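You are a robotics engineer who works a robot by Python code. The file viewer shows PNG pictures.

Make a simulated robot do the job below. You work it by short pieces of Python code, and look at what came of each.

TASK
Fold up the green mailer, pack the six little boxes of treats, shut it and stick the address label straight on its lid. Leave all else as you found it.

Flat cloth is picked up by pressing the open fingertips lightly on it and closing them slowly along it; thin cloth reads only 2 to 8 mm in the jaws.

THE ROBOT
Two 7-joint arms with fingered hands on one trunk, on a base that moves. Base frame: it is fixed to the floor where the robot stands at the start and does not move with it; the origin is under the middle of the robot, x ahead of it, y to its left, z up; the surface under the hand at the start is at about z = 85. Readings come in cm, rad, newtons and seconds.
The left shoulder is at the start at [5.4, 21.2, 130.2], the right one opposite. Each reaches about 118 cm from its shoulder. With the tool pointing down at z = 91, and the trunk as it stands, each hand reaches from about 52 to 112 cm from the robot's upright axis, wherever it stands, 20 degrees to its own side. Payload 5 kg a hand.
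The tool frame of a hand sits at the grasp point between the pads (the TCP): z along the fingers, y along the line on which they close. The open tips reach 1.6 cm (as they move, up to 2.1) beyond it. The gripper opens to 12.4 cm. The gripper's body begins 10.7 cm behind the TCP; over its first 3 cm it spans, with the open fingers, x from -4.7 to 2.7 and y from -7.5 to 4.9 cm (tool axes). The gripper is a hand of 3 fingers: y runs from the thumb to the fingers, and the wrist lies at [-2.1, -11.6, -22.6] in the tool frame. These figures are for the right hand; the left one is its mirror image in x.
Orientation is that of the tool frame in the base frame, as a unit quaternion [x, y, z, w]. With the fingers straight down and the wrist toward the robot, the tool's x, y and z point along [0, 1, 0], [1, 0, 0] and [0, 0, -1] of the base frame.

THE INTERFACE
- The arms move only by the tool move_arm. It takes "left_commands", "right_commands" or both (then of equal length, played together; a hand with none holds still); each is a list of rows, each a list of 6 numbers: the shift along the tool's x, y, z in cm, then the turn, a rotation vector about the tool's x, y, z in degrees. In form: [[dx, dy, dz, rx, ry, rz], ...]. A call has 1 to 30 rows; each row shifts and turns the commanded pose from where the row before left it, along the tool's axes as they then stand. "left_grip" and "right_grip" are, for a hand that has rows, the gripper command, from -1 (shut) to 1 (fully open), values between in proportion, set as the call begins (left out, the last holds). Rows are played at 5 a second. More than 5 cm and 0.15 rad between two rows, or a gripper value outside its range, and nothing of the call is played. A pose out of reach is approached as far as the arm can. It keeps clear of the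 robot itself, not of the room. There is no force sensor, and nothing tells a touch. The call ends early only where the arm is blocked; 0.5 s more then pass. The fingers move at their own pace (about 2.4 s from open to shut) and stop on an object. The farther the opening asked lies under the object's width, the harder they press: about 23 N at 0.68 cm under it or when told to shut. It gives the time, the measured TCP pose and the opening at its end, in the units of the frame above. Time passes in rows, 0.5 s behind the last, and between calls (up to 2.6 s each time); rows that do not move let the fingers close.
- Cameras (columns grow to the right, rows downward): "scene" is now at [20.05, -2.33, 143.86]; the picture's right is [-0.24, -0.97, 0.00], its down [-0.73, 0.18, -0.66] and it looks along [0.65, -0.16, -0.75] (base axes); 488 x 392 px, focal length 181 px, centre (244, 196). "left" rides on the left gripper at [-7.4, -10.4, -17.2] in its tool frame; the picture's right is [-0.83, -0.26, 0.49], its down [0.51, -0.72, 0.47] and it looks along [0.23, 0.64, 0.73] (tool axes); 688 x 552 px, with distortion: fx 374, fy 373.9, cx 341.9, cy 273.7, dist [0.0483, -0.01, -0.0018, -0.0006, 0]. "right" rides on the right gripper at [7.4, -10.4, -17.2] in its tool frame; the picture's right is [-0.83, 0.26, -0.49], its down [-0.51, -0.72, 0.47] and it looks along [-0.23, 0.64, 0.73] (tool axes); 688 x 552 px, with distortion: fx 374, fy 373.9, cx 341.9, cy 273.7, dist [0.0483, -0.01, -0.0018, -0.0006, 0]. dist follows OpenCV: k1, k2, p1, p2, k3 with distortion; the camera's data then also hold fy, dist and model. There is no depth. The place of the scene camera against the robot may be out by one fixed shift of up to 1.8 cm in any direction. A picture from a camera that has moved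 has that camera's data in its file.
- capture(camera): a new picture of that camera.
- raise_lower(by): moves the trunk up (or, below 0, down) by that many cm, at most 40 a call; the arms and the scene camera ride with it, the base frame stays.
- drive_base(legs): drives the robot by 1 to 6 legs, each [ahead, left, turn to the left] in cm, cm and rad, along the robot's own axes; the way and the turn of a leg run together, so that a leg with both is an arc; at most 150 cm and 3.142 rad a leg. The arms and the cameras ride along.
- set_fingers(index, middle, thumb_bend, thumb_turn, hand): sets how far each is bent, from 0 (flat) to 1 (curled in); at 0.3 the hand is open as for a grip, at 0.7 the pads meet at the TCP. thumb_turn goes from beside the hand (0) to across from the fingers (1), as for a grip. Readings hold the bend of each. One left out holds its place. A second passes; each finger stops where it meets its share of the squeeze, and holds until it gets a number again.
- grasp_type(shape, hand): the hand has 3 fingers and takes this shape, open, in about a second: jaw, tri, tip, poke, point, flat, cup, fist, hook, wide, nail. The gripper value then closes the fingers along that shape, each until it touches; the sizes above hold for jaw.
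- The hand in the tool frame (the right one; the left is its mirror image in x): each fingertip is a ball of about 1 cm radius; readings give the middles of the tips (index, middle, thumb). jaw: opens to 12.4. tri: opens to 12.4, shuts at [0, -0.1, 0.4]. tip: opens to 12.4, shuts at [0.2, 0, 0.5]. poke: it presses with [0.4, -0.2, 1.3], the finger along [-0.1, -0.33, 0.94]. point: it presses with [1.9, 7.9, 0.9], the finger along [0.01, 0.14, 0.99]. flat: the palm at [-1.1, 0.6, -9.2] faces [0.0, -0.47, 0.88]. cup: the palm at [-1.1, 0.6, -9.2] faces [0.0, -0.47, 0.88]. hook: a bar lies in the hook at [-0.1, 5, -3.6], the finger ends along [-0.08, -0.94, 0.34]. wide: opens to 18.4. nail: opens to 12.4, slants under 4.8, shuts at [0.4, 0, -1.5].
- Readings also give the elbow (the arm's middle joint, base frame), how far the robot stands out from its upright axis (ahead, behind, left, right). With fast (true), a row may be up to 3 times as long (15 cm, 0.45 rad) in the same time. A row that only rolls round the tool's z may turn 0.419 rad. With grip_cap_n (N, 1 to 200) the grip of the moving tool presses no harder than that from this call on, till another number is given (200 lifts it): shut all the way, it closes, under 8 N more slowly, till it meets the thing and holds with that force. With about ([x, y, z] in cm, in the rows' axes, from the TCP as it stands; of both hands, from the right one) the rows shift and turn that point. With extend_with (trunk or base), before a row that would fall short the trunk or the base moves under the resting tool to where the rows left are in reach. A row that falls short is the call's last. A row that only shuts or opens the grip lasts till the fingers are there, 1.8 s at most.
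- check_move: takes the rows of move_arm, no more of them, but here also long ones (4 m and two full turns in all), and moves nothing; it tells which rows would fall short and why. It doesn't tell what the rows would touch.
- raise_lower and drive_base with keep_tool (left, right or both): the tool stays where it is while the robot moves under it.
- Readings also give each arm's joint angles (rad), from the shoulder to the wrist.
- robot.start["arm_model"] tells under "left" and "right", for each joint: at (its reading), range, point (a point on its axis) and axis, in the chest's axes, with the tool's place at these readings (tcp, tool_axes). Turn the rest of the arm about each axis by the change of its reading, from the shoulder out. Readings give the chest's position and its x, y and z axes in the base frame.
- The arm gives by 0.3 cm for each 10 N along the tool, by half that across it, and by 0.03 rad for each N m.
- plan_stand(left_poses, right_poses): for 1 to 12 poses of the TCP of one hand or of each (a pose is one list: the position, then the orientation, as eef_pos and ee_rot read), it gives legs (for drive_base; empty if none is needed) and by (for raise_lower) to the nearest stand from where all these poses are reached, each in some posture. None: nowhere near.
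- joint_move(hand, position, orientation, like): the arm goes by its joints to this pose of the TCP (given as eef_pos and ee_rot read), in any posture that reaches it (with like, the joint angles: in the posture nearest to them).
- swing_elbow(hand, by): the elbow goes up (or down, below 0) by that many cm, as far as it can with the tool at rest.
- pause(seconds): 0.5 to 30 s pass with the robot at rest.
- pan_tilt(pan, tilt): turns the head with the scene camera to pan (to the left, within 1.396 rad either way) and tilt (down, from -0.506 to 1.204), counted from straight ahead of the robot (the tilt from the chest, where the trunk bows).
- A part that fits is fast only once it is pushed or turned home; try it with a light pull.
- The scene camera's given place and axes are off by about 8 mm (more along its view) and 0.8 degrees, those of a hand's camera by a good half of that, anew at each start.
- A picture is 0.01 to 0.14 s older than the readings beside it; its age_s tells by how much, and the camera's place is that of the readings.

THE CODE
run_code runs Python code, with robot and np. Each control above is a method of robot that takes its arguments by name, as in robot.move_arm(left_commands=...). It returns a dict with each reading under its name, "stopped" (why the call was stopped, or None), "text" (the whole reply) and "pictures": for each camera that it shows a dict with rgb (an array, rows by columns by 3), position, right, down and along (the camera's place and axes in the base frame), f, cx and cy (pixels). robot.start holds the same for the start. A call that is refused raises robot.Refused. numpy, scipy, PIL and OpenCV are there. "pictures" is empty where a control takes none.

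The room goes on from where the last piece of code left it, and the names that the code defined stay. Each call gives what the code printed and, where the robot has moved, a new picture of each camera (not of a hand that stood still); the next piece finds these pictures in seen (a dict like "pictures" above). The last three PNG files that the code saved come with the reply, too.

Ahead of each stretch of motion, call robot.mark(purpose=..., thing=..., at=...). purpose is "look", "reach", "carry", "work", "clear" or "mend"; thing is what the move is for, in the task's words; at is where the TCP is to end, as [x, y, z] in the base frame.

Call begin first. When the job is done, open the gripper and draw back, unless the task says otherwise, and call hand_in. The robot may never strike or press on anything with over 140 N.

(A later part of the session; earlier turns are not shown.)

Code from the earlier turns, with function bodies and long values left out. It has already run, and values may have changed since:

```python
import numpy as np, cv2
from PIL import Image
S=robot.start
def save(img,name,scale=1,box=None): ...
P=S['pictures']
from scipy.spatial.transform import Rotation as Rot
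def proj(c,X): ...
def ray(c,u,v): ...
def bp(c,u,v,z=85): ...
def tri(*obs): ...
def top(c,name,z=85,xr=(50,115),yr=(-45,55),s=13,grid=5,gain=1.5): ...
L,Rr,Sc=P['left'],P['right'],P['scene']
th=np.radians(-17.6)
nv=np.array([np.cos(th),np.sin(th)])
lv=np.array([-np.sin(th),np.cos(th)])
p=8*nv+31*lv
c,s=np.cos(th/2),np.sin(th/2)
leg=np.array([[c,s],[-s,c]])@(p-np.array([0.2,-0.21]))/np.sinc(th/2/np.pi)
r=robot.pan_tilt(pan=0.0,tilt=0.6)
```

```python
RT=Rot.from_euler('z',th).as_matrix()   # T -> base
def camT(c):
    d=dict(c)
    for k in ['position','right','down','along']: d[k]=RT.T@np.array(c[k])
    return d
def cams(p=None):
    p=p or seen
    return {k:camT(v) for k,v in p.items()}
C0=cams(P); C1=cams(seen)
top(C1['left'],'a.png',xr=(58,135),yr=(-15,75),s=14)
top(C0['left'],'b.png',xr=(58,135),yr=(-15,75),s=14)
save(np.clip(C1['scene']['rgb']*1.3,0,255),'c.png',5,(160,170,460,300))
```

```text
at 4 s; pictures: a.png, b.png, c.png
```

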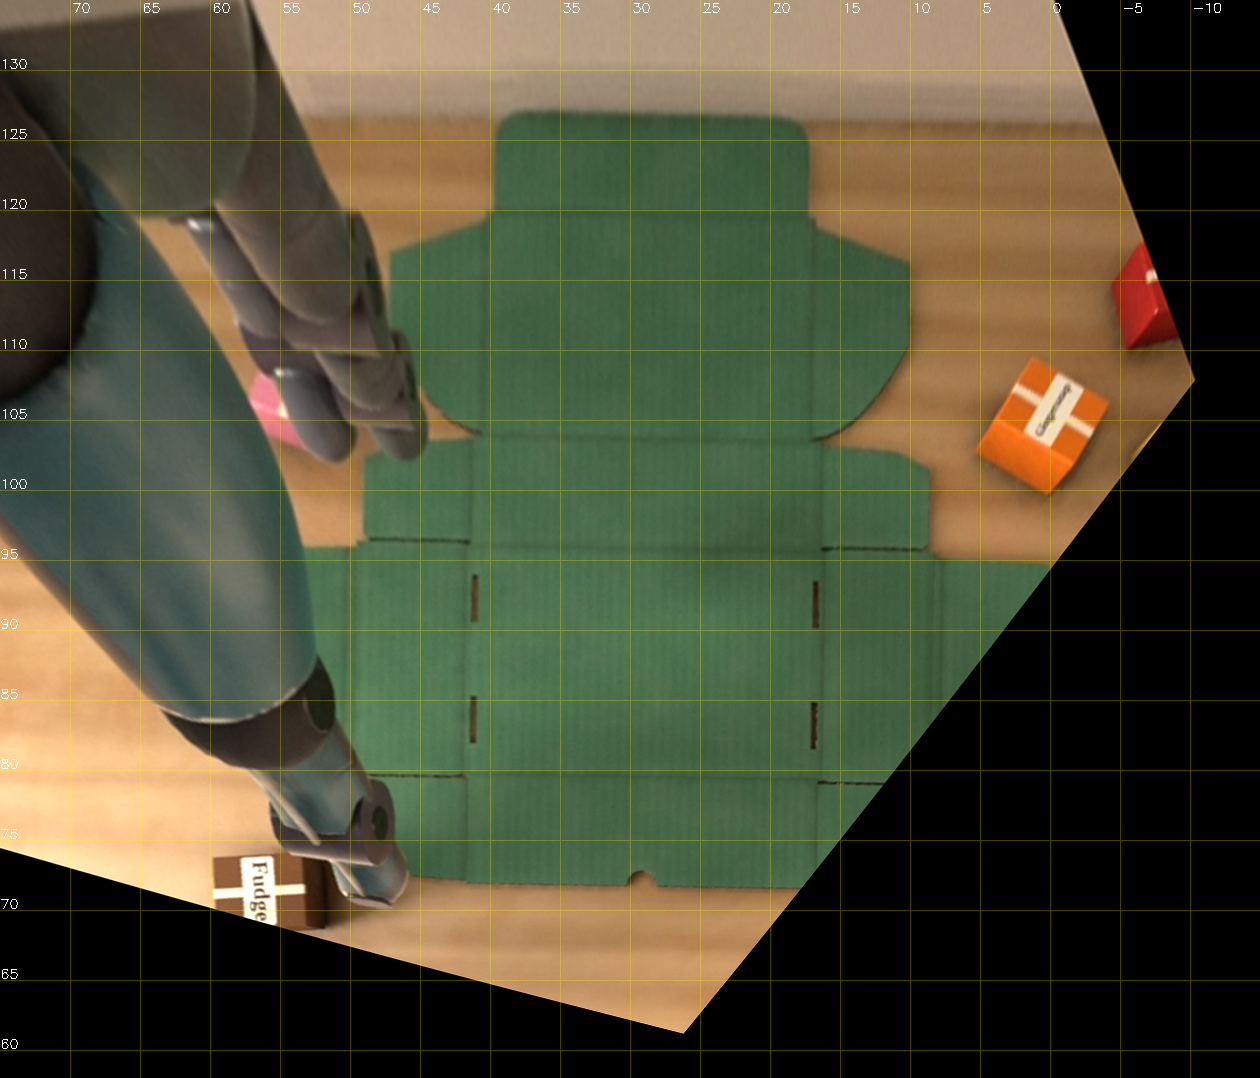

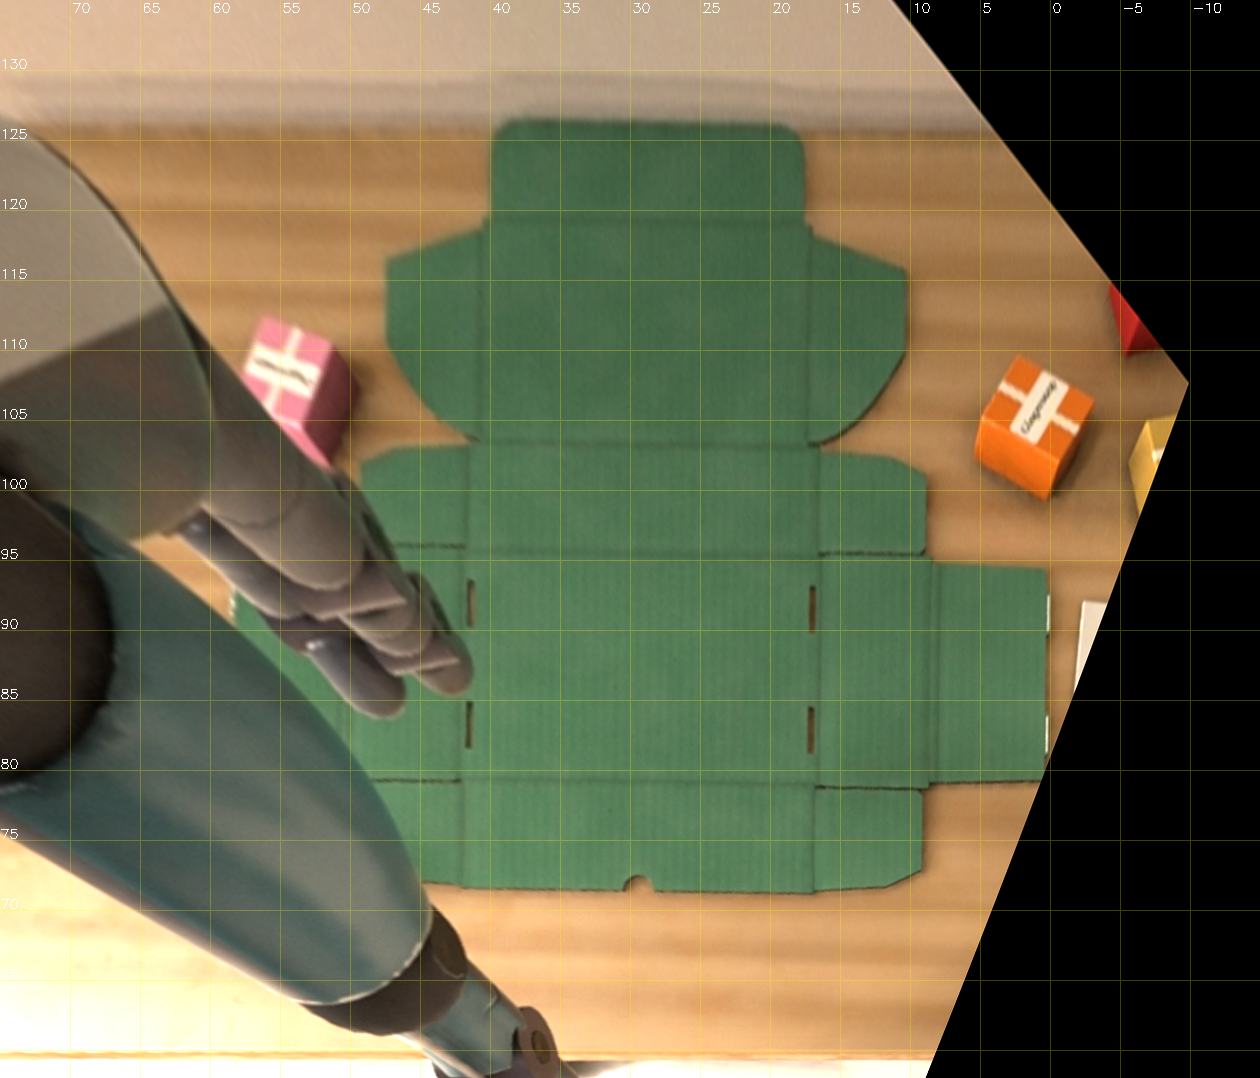

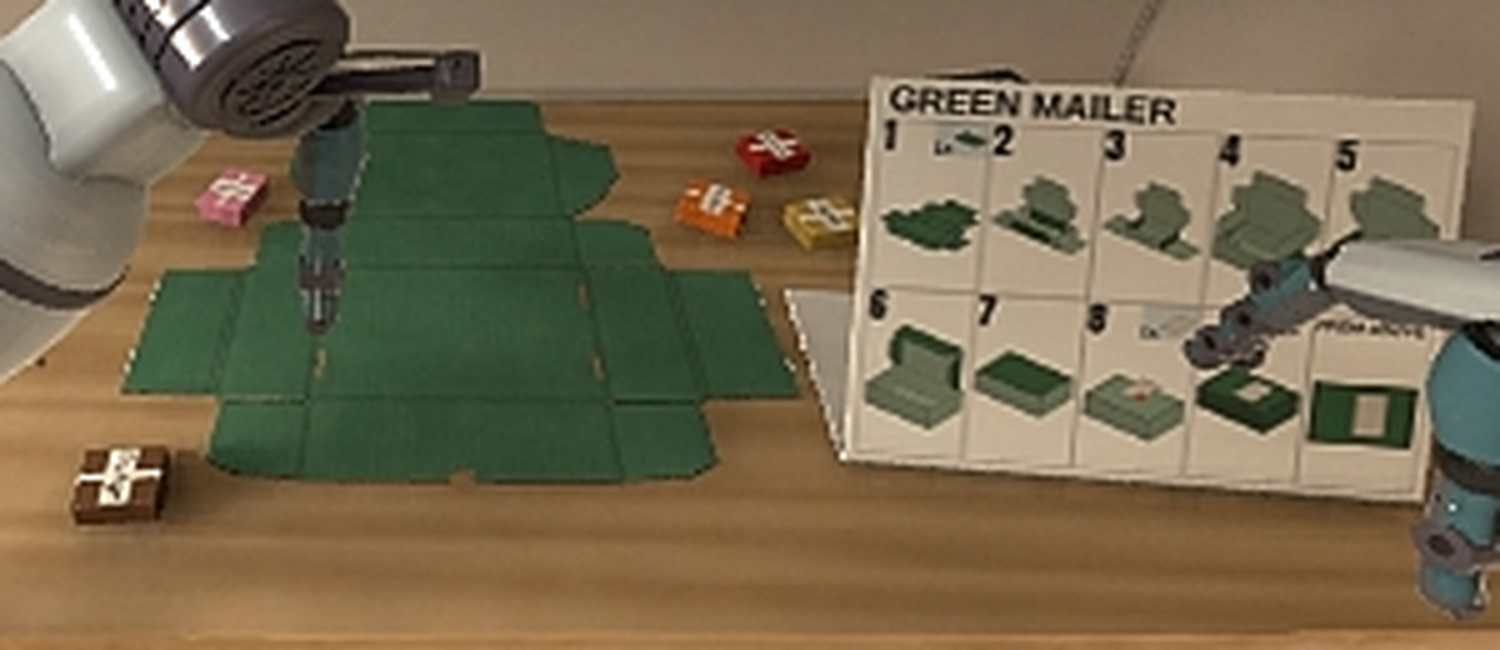

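```python
a=Image.fromarray(np.clip(C0['left']['rgb']*1.2,0,255).astype(np.uint8)).crop((280,400,410,530)).resize((780,780),Image.LANCZOS)
b=Image.fromarray(np.clip(C0['right']['rgb']*1.8,0,255).astype(np.uint8)).crop((270,405,400,535)).resize((780,780),Image.LANCZOS)
save(np.hstack([np.array(a),np.array(b)]),'a.png')
a=Image.fromarray(np.clip(C0['left']['rgb']*1.8,0,255).astype(np.uint8)).crop((215,170,345,300)).resize((780,780),Image.LANCZOS)
b=Image.fromarray(np.clip(C0['right']['rgb']*2.2,0,255).astype(np.uint8)).crop((340,170,470,300)).resize((780,780),Image.LANCZOS)
save(np.hstack([np.array(a),np.array(b)]),'b.png')
save(np.clip(C1['scene']['rgb']*1.3,0,255),'c.png',3)
```

```text
at 4 s; pictures: a.png, b.png, c.png
```

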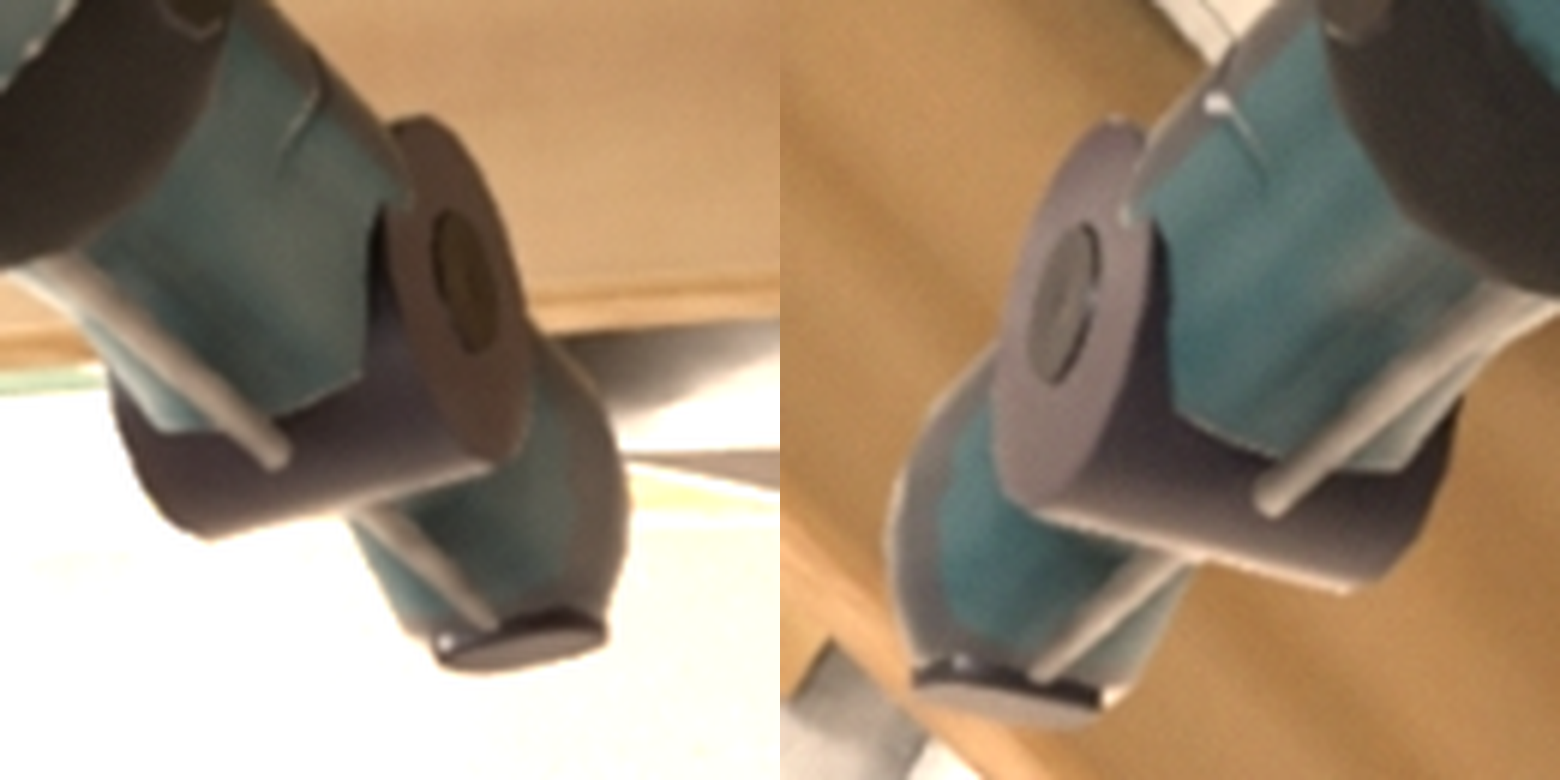

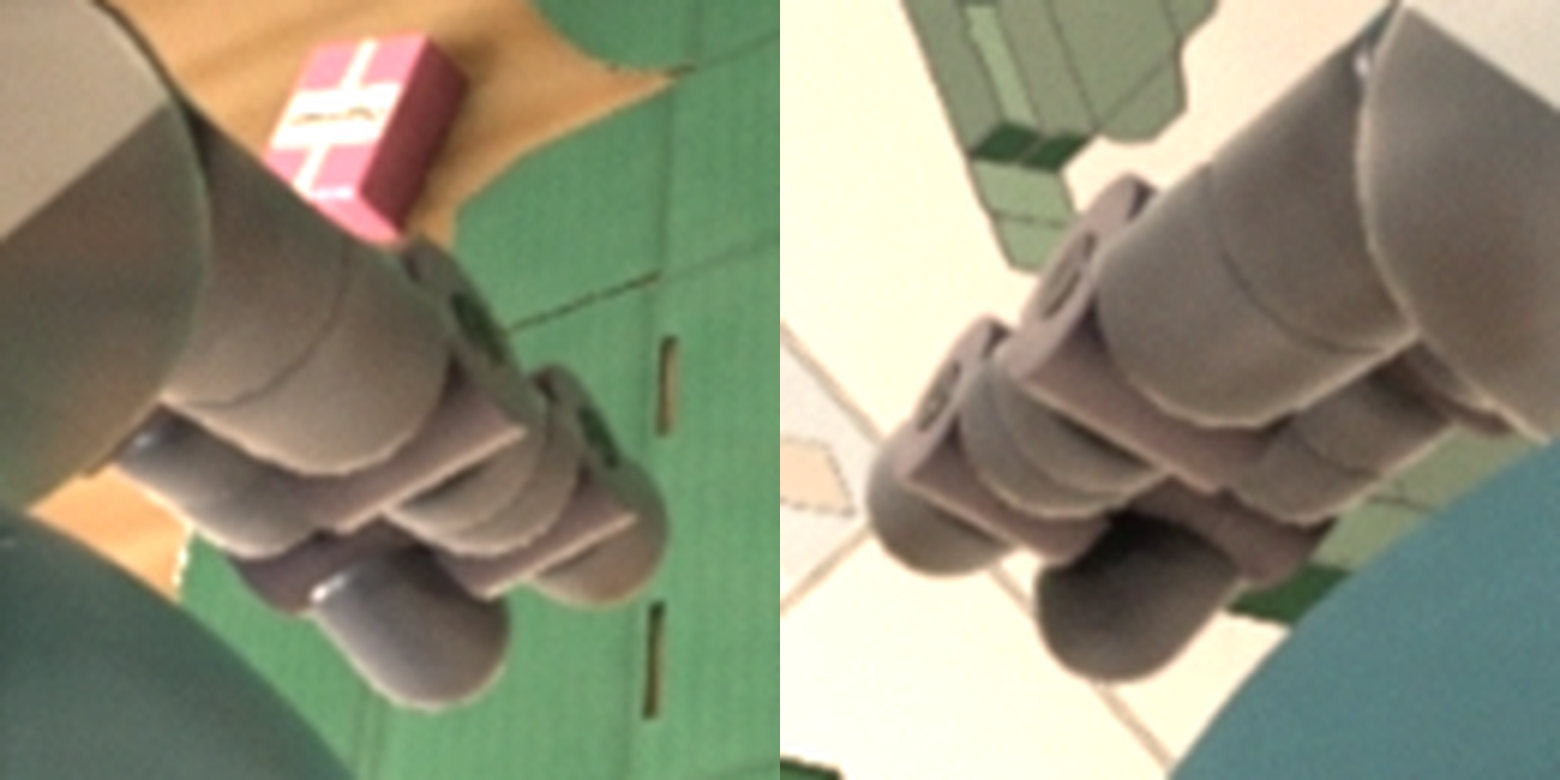

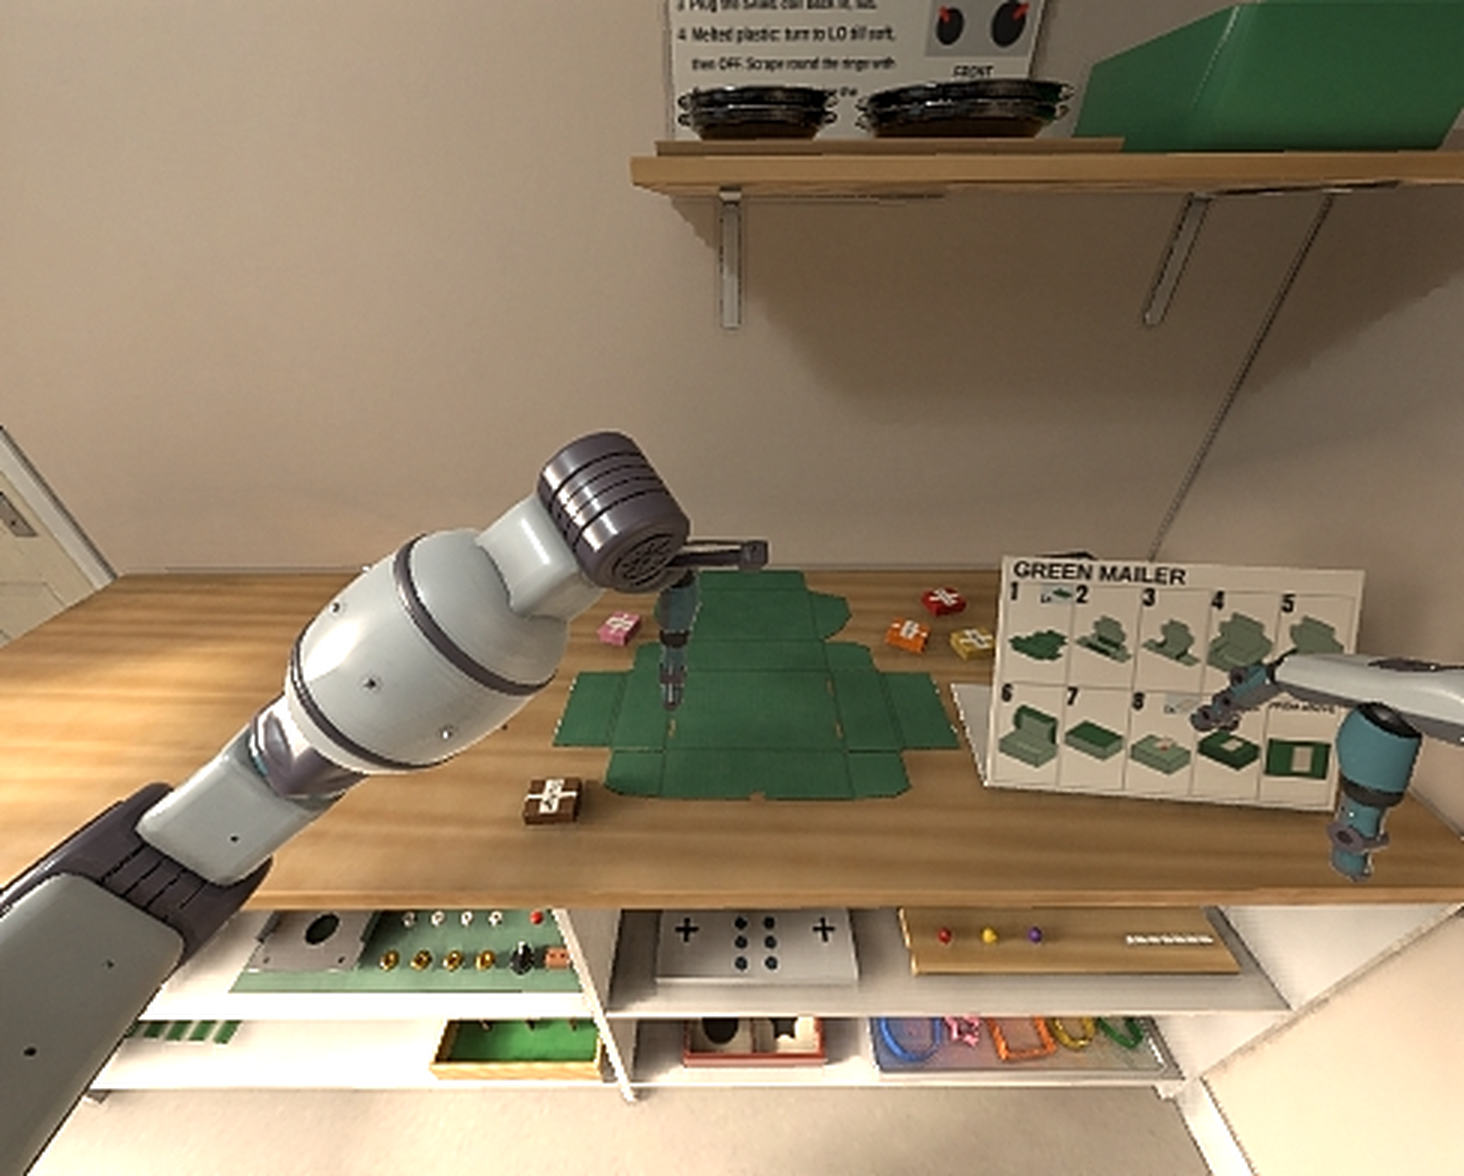

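```python
a=top(C0['scene'],None,xr=(55,135),yr=(-60,160),s=6,grid=10,gain=1.2)
b=top(C1['scene'],None,xr=(55,135),yr=(-60,160),s=6,grid=10,gain=1.2)
save(np.vstack([a,b]),'a.png')
a=top(C0['left'],None,xr=(55,135),yr=(-60,160),s=6,grid=10,gain=1.2)
b=top(C1['left'],None,xr=(55,135),yr=(-60,160),s=6,grid=10,gain=1.2)
save(np.vstack([a,b]),'b.png')
print('board TL',tri((C0['scene'],255+160/9,112+92/9),(C1['scene'],160+872/5,170+76/5)))
print('board TR',tri((C0['scene'],255+1195/9,112+162/9),(C1['scene'],160+1474/5,170+101/5)))
print('board BL',bp(C1['scene'],160+845/5,170+460/5),bp(C1['right'],183,235),'BR',bp(C1['scene'],160+1425/5,170+498/5))
print('black',bp(C1['scene'],160+1000/5,170+70/5,85),bp(C1['scene'],160+1000/5,170+70/5,95))
print(C1['scene']['position'])
```

```text
board TL (array([ 89.23,  -3.  , 110.45]), [0.36289840119885197, 0.3628984011988675])
board TR (array([ 85.3 , -44.7 , 110.84]), [0.4182767313587846, 0.41827673135879395])
board BL [73.86 -1.95 85.  ] [73.71 -1.57 85.  ] BR [ 70.89 -44.45  85.  ]
black [134.25 -45.42  85.  ] [117.22 -32.97  95.  ]
[ 29.65  31.05 146.43]
at 4 s; pictures: a.png, b.png
```

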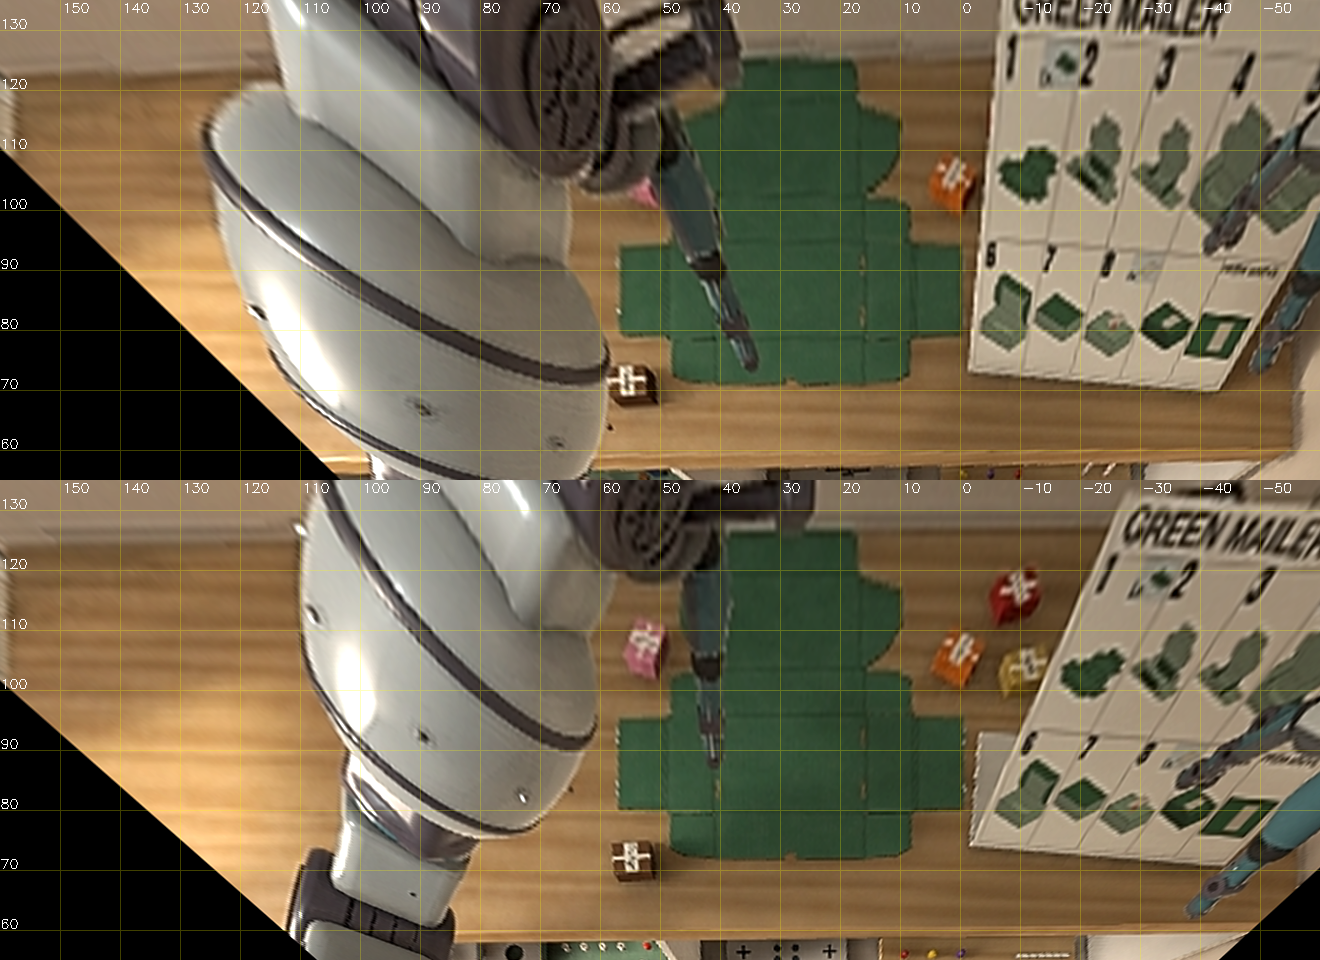

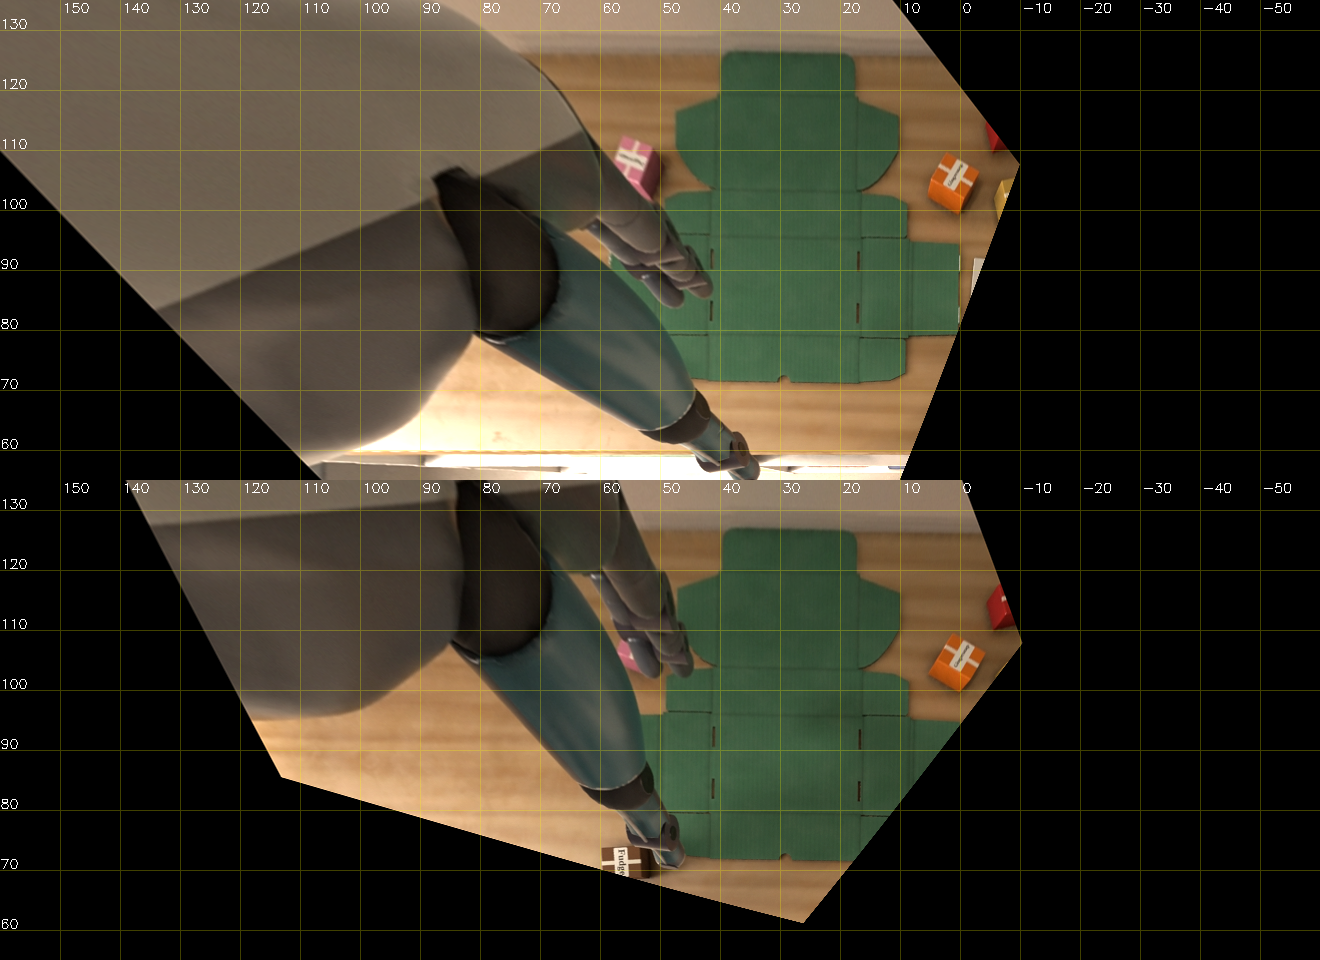

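```python
from scipy.spatial.transform import Slerp
from scipy.optimize import least_squares
AM=S['arm_model']
st={'r':r}
R0=np.array([[0,1,0],[1,0,0],[0,0,-1]],float).T
def ori(yaw=0,pitch=0,roll=0):
    # yaw: ccw from above; pitch>0: fingers point forward; roll>0: fingertips swing to the left
    return Rot.from_euler('z',yaw,degrees=True).as_matrix()@Rot.from_euler('x',roll,degrees=True).as_matrix()@Rot.from_euler('y',-pitch,degrees=True).as_matrix()@R0
def pose(h,r=None):
    r=r or st['r']
    return RT.T@np.array(r[h+'_eef_pos']), RT.T@Rot.from_quat(r[h+'_ee_rot']).as_matrix()
def tips(h,r=None):
    r=r or st['r']; p,R=pose(h,r); return p+np.array(r[h+'_fingertips'])@R.T
def chest(r=None):
    r=r or st['r']; return RT.T@np.array(r['chest position']), RT.T@np.array(r['chest axes']).T
def fk(h,q,ch=None):
    m=AM[h]; cp,cR=ch or chest()
    R=np.eye(3); t=np.zeros(3); pts=[]
    for i in range(7):
        a=np.array(m['axis'][i]);a=a/np.linalg.norm(a);p=np.array(m['point'][i])
        pts.append(R@p+t)
        Ri=Rot.from_rotvec(a*(q[i]-m['at'][i])).as_matrix()
        t=R@(p-Ri@p)+t; R=R@Ri
    tcp=R@np.array(m['tcp'])+t; TR=R@np.array(m['tool_axes']).T
    return cp+cR@tcp, cR@TR, cp+np.array(pts)@cR.T
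def ik(h,p,R,q0=None,ch=None,w=0.02):
    q0=np.array(q0 if q0 is not None else st['r'][h+'_joint angles']); rg=np.array(AM[h]['range'])
    def f(q):
        a,b,_=fk(h,q,ch); return np.r_[(a-p),20*Rot.from_matrix(b@R.T).as_rotvec(),w*10*(q-q0)]
    s=least_squares(f,np.clip(q0,rg[:,0]+.021,rg[:,1]-.021),bounds=(rg[:,0]+.02,rg[:,1]-.02))
    return s.x,np.linalg.norm(s.fun[:6]),fk(h,s.x,ch)[2]
for h in ['left','right']:
    a,b,pts=fk(h,r[h+'_joint angles']); print(h,a,pose(h)[0],'\n',pts,RT.T@np.array(r[h+'_elbow']))
print(ori(0,30))
print('robot in T',RT.T@np.r_[r['robot x, y, heading'][:2],0])
def rows_between(p0,R0_,p1,R1_,n):
    sl=Slerp([0,1],Rot.from_matrix([R0_,R1_]))
    return [(p0+(p1-p0)*t,sl(t).as_matrix()) for t in np.arange(1,n+1)/n]
def to_rows(p,R,poses):
    out=[]
    for q,Q in poses:
        out.append([float(x) for x in np.r_[R.T@(q-p),Rot.from_matrix(R.T@Q).as_rotvec(degrees=True)]]); p,R=q,Q
    return out
def chk(h,poses):
    p,R=pose(h); o=robot.check_move(**{h+'_commands':to_rows(p,R,poses)}); return o['text']
print(chk('right',[(np.array([68,22,95.]),ori(0,30)),(np.array([68,22,86.]),ori(0,30)),(np.array([84,22,92.]),ori(0,30))]))
print(chk('left',[(np.array([90,37,86.]),ori(-45,0)),(np.array([118,43,86.]),ori(0,0))]))
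```

```text
left [ 74.42  37.48 107.71] [ 74.46  37.28 107.65] 
 [[ 13.08  43.75 130.25]
 [ 13.    52.13 130.25]
 [ 22.91  59.51 122.94]
 [ 48.58  74.46 107.06]
 [ 55.47  63.54 113.84]
 [ 62.8   39.5  130.26]
 [ 66.11  39.53 125.86]] [ 48.57  74.41 107.13]
right [ 58.47 -16.42 105.84] [ 58.49 -16.56 105.82] 
 [[ 13.32  18.16 130.24]
 [ 13.4    9.79 130.24]
 [ 13.84   0.5  119.31]
 [ 17.92 -22.57  95.12]
 [ 28.64 -23.13 104.98]
 [ 46.92 -18.67 128.39]
 [ 50.23 -18.64 124.  ]] [ 18.14 -22.54  95.26]
[[ 0.    0.87  0.5 ]
 [ 1.    0.    0.  ]
 [ 0.    0.5  -0.87]]
robot in T [ 7.67 31.06  0.  ]
every row is in reach
right fingertips at the last pose, as now bent (base frame): [[93.1, -5.4, 95.2], [92.5, -7.9, 95.2], [80.9, -2.5, 88.2]]
left hand would fall short: row 2 (row 2: the arm is stretched; short by 4.4 cm and 0.122 rad; the last pose is in reach with the trunk moved by -10.0 cm; with extend_with the robot looks for a place from which the rows are in reach)
left fingertips at the last pose, as now bent (base frame): [[132.0, 2.4, 85.6], [132.8, 4.8, 85.5], [118.7, 7.6, 85.8]]
at 4 s; pictures: scene
```

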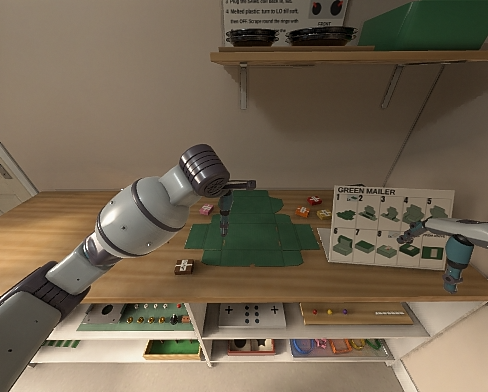

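```python
def track(h,poses,ch=None,q=None,n=6,show=True):
    q=np.array(q if q is not None else st['r'][h+'_joint angles'])
    p,R,_=fk(h,q,ch)
    for P1,R1 in poses:
        P1=np.array(P1,float)
        for a,b in rows_between(p,R,P1,R1,n): q,e,pts=ik(h,a,b,q,ch)
        p,R=P1,R1
        if show: print(h,P1,'err %.2f'%e,'q',q,'elbow',pts[3],'wrist',pts[5])
    return q
cp,cR=chest()
for dn in [0,9]:
    print('dn',dn); ch=(cp+[dn,0,0],cR)
    track('right',[([68,23,95],ori(0,25)),([68,23,86],ori(0,25)),([84,23,92],ori(0,25)),([84,19,87],ori(20,0))],ch)
    track('left',[([90,36,92],ori(-45,0)),([90,36,86.5],ori(-45,0)),([114,44,86],ori(0,0)),([94,44,108],ori(0,45))],ch)
```

```text
dn 0
right [68. 23. 95.] err 0.00 q [ 0.41  0.21 -0.42  2.37 -0.27 -1.35  0.45] elbow [18.93  1.4  83.33] wrist [ 47.98  20.87 110.54]
right [68. 23. 86.] err 0.00 q [ 0.29  0.24 -0.42  2.25 -0.34 -1.13  0.54] elbow [13.38  0.09 83.26] wrist [ 47.98  20.87 101.54]
right [84. 23. 92.] err 0.00 q [ 0.65  0.18 -0.38  1.98 -0.17 -1.19  0.46] elbow [29.94  2.68 85.77] wrist [ 63.98  20.87 107.54]
right [84. 19. 87.] err 0.00 q [ 0.83  0.31 -0.36  1.77  0.42 -1.44  0.11] elbow [37.28 -3.57 90.84] wrist [ 73.85  13.04 109.55]
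left [90. 36. 92.] err 0.00 q [ 1.28  0.48 -0.88  1.5   1.   -1.18 -0.07] elbow [ 48.92  72.11 105.5 ] wrist [ 83.32  45.7  114.55]
left [90.  36.  86.5] err 0.00 q [ 1.23  0.47 -0.9   1.45  0.97 -1.1  -0.1 ] elbow [ 47.77  71.54 103.49] wrist [ 83.32  45.7  109.05]
left [114.  44.  86.] err 0.02 q [ 1.62  0.02 -0.85  0.25  0.67 -0.79  0.23] elbow [ 59.25  50.6  117.58] wrist [102.4   46.14 108.55]
left [ 94.  44. 108.] err 0.00 q [ 1.05  0.56 -0.72  1.91 -0.18 -1.02  0.96] elbow [41.27 75.87 99.61] wrist [ 69.87  46.13 115.76]
dn 9
right [68. 23. 95.] err 2.03 q [ 0.28  0.25 -0.53  2.49 -0.43 -1.39  0.53] elbow [21.81 -0.37 83.36] wrist [ 49.35  22.46 109.51]
right [68. 23. 86.] err 0.00 q [ 0.13  0.32 -0.5   2.4  -0.45 -1.15  0.64] elbow [15.07 -3.6  84.76] wrist [ 47.98  20.87 101.54]
right [84. 23. 92.] err 0.00 q [ 0.52  0.25 -0.43  2.19 -0.22 -1.26  0.53] elbow [32.74 -0.56 84.55] wrist [ 63.98  20.87 107.54]
right [84. 19. 87.] err 0.00 q [ 0.7   0.4  -0.38  2.01  0.42 -1.49  0.21] elbow [40.24 -7.41 89.16] wrist [ 73.85  13.04 109.55]
left [90. 36. 92.] err 0.00 q [ 1.19  0.59 -0.89  1.78  0.94 -1.21  0.1 ] elbow [ 53.65  76.87 104.02] wrist [ 83.32  45.7  114.55]
left [90.  36.  86.5] err 0.00 q [ 1.14  0.59 -0.91  1.73  0.91 -1.13  0.07] elbow [ 52.24  76.48 102.06] wrist [ 83.32  45.7  109.05]
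left [114.  44.  86.] err 0.00 q [ 1.35  0.3  -0.85  1.04  0.51 -1.1   0.54] elbow [ 61.97  64.1  106.56] wrist [102.42  46.13 108.55]
left [ 94.  44. 108.] err 0.00 q [ 0.95  0.64 -0.72  2.15 -0.21 -1.15  1.  ] elbow [45.84 79.15 98.57] wrist [ 69.87  46.13 115.76]
at 4 s; pictures: none, as the robot has not moved
```

```python
from scipy.interpolate import PchipInterpolator
from scipy.spatial.transform import RotationSpline
cmd={h:pose(h) for h in ['left','right']}
def dense(p,R,wps,smooth=True):
    Ps=[p]+[np.array(w[0],float) for w in wps]; Rs=[R]+[w[1] for w in wps]
    d=[max(np.linalg.norm(Ps[i+1]-Ps[i])/4.5,Rot.from_matrix(Rs[i].T@Rs[i+1]).magnitude()/0.135,1e-3) for i in range(len(wps))]
    s=np.r_[0,np.cumsum(d)]
    sl=Slerp(s,Rot.from_matrix(Rs))
    f=PchipInterpolator(s,np.array(Ps)) if smooth and len(wps)>1 else (lambda t: np.array([np.interp(t,s,np.array(Ps)[:,k]) for k in range(3)]))
    return (lambda u:(np.array(f(min(u,1)*s[-1])),sl(min(u,1)*s[-1]).as_matrix())), s[-1]
def okrows(rows): 
    a=np.array(rows); return np.linalg.norm(a[:,:3],axis=1).max()<4.95 and np.radians(np.linalg.norm(a[:,3:],axis=1)).max()<0.148
def plan(left=None,right=None,n=None,ease=True,smooth=True):
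    F={h:dense(*cmd[h],w,smooth) for h,w in [('left',left),('right',right)] if w}
    N=max(n or 1,int(np.ceil(max(v[1] for v in F.values()))))
    while True:
        t=np.arange(1,N+1)/N
        u=(0.6*t+0.4*(3*t*t-2*t**3)) if ease else t
        PS={h:[F[h][0](x) for x in u] for h in F}
        if all(okrows(to_rows(*cmd[h],PS[h])) for h in F): return PS
        N+=1
def report(hs=('left','right')):
    r=st['r']
    for h in hs:
        p,R=pose(h); e=Rot.from_matrix(R@cmd[h][1].T).as_rotvec(degrees=True)
        print(h,'p',p,'dev',p-cmd[h][0],'rot',e,'gap',r[h+'_finger_gap'],r[h+'_shape'],'elbow',RT.T@np.array(r[h+'_elbow']),'\n   tips',tips(h).round(2).tolist(),'tool',r[h+'_fingertips'],'\n   q',r[h+'_joint angles'])
    if r['stopped']: print('STOPPED',r['stopped'])
def play(PS,lg=None,rg=None,quiet=False,**kw):
    N=len(next(iter(PS.values())))
    for i in range(0,N,30):
        a={h+'_commands':to_rows(*cmd[h],PS[h][i:i+30]) for h in PS}
        if lg is not None: a['left_grip']=lg
        if rg is not None: a['right_grip']=rg
        r=robot.move_arm(**a,**kw); st['r']=r
        for h in PS: cmd[h]=PS[h][i:i+30][-1]
        if r['stopped']:
            print('STOPPED:',r['stopped']); print(r['text'])
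            for h in PS: print(h,'wanted',cmd[h][0]); cmd[h]=pose(h)
            break
    if not quiet: print('rows',N); report(list(PS))
    return r
def go(left=None,right=None,n=None,lg=None,rg=None,ease=True,smooth=True,quiet=False,**kw):
    return play(plan(left,right,n,ease,smooth),lg,rg,quiet,**kw)
def mark(purpose,thing,at): robot.mark(purpose=purpose,thing=thing,at=[float(x) for x in RT@np.array(at,float)])
def shape(s,h):
    st['r']=robot.grasp_type(shape=s,hand=h); return st['r']
def g(w): return float(np.clip(w/12.4*2-1,-1,1))
mark('reach','green mailer',[67,23,91])
shape('nail','right'); print(st['r']['right_fingertips'],st['r']['right_bend'])
r=go(left=[([86,37,100],ori(-30,0)),([90,36,90],ori(-45,0))],right=[([63,8,102],ori(0,15)),([70,23,92],ori(0,25))],lg=g(3),rg=g(4.2))
```

```text
[[-0.01, 7.09, 0.28], [-1.25, -0.43, -5.56], [0.01, -7.18, 0.26]] [0.31, 0.92, 0.3, 0.97]
rows 11
left p [ 83.57  37.31 103.  ] dev [-6.43  1.31 13.  ] rot [ 0.26  0.02 23.53] gap 4.4 jaw elbow [ 48.37  74.89 107.2 ] 
   tips [[86.02, 35.44, 102.52], [86.84, 37.71, 102.52], [80.42, 38.59, 102.62]] tool [[-0.84, 2.96, 0.47], [1.57, 2.9, 0.48], [0.04, -3.4, 0.39]] 
   q [1.304, 0.543, -0.824, 1.845, 0.761, -1.492, 0.532]
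right p [ 60.83  -1.21 104.13] dev [ -9.17 -24.21  12.13] rot [ 0.06 16.15 -0.  ] gap 4.7 nail elbow [ 19.34 -22.12  94.76] 
   tips [[63.69, -0.74, 106.03], [59.55, -2.52, 109.67], [57.17, -0.91, 105.23]] tool [[0.47, 3.11, -1.44], [-1.3, -0.42, -5.67], [0.3, -3.45, -1.65]] 
   q [0.421, 0.716, 0.161, 2.512, 0.623, -1.674, 0.483]
at 7 s; pictures: scene, right, left
```

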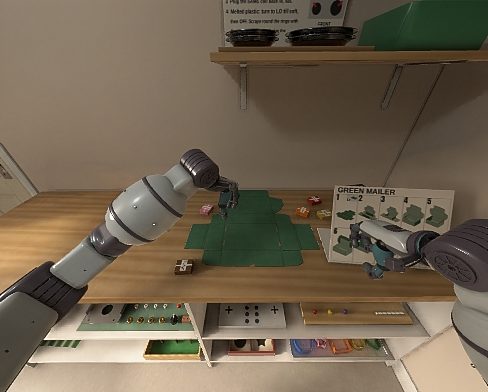

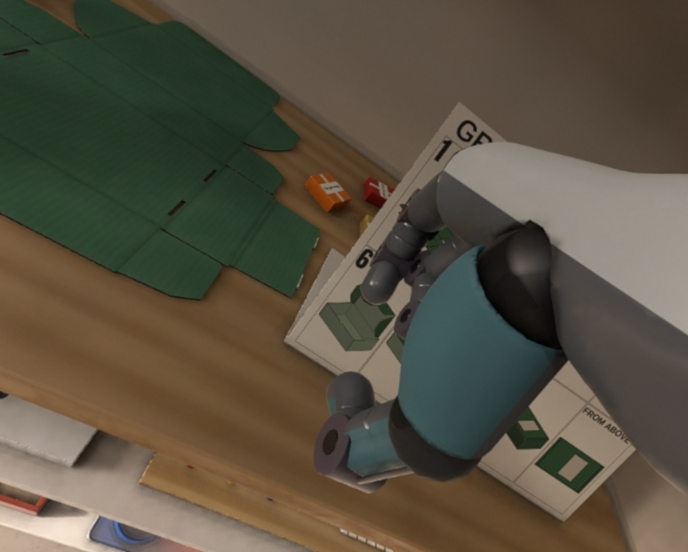

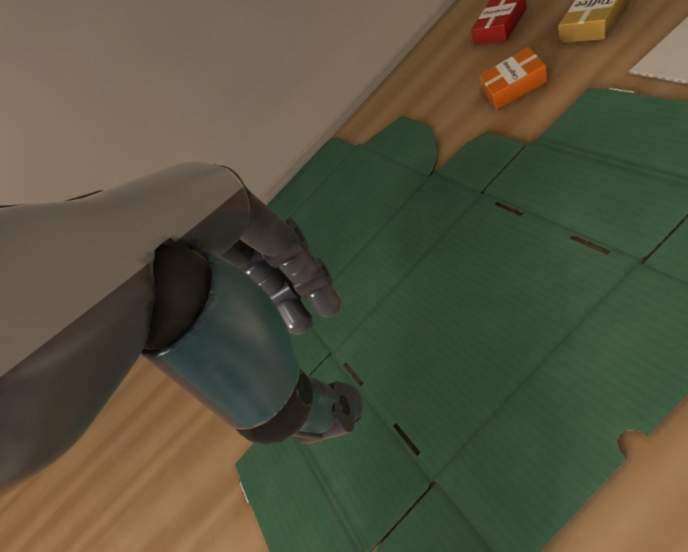

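```python
print(st['r']['text'][:900])
C2=cams()
for h in cmd: cmd[h]=pose(h)
def plane_view(c,o,ex,ey,w,hh,s=30,gain=1.6):
    U,V=np.meshgrid(np.arange(0,w,1/s),np.arange(0,hh,1/s))
    X=np.array(o)+U[...,None]*np.array(ex)+V[...,None]*np.array(ey)
    Q=proj(c,X).astype(np.float32)
    return np.clip(cv2.remap(np.ascontiguousarray(c['rgb']),Q[...,0],Q[...,1],cv2.INTER_CUBIC)*float(gain),0,255).astype(np.uint8)
TL=np.array([89,-3,110.5]);BL=np.array([73.7,-1.7,85]);BR=np.array([70.5,-43.6,85])
ex=(BR-BL)/np.linalg.norm(BR-BL); ey=(BL-TL)/np.linalg.norm(BL-TL)
save(plane_view(C2['right'],BL+ex*22-ey*17,ex,ey,24,19,50,2.2),'a.png')
save(np.clip(C2['right']['rgb']*2.0,0,255),'b.png',6,(290,220,450,500))
```

```text
clock: 6.9
left_eef_pos: [90.94, 10.29, 103.0]
left_ee_rot: [0.903, 0.43, 0.001, -0.002]
left_finger_gap: 4.4
left_shape: jaw
left_bend: [0.57, 0.57, 0.52, 1.0]
left_fingertips: [[-0.84, 2.96, 0.47], [1.57, 2.9, 0.48], [0.04, -3.4, 0.39]]
left_joint angles: [1.304, 0.543, -0.824, 1.845, 0.761, -1.492, 0.532]
left_elbow: [68.75, 56.76, 107.2]
right_eef_pos: [57.62, -19.55, 104.13]
right_ee_rot: [0.805, 0.589, 0.046, 0.062]
right_finger_gap: 4.7
right_shape: nail
right_bend: [0.67, 0.93, 0.44, 1.0]
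right_fingertips: [[0.47, 3.11, -1.44], [-1.3, -0.42, -5.67], [0.3, -3.45, -1.65]]
right_joint angles: [0.421, 0.716, 0.161, 2.512, 0.623, -1.674, 0.483]
right_elbow: [11.75, -26.93, 94.76]
right hand out of reach, approached as far as the arm can: row 5 (row 5: joint 4 at its end (1 is at the shoulder); short by 4.7 cm and 0.052 rad)
left joints allow a turn about the tool's z of: [3.491, -2.26
at 7 s; pictures: a.png, b.png
```

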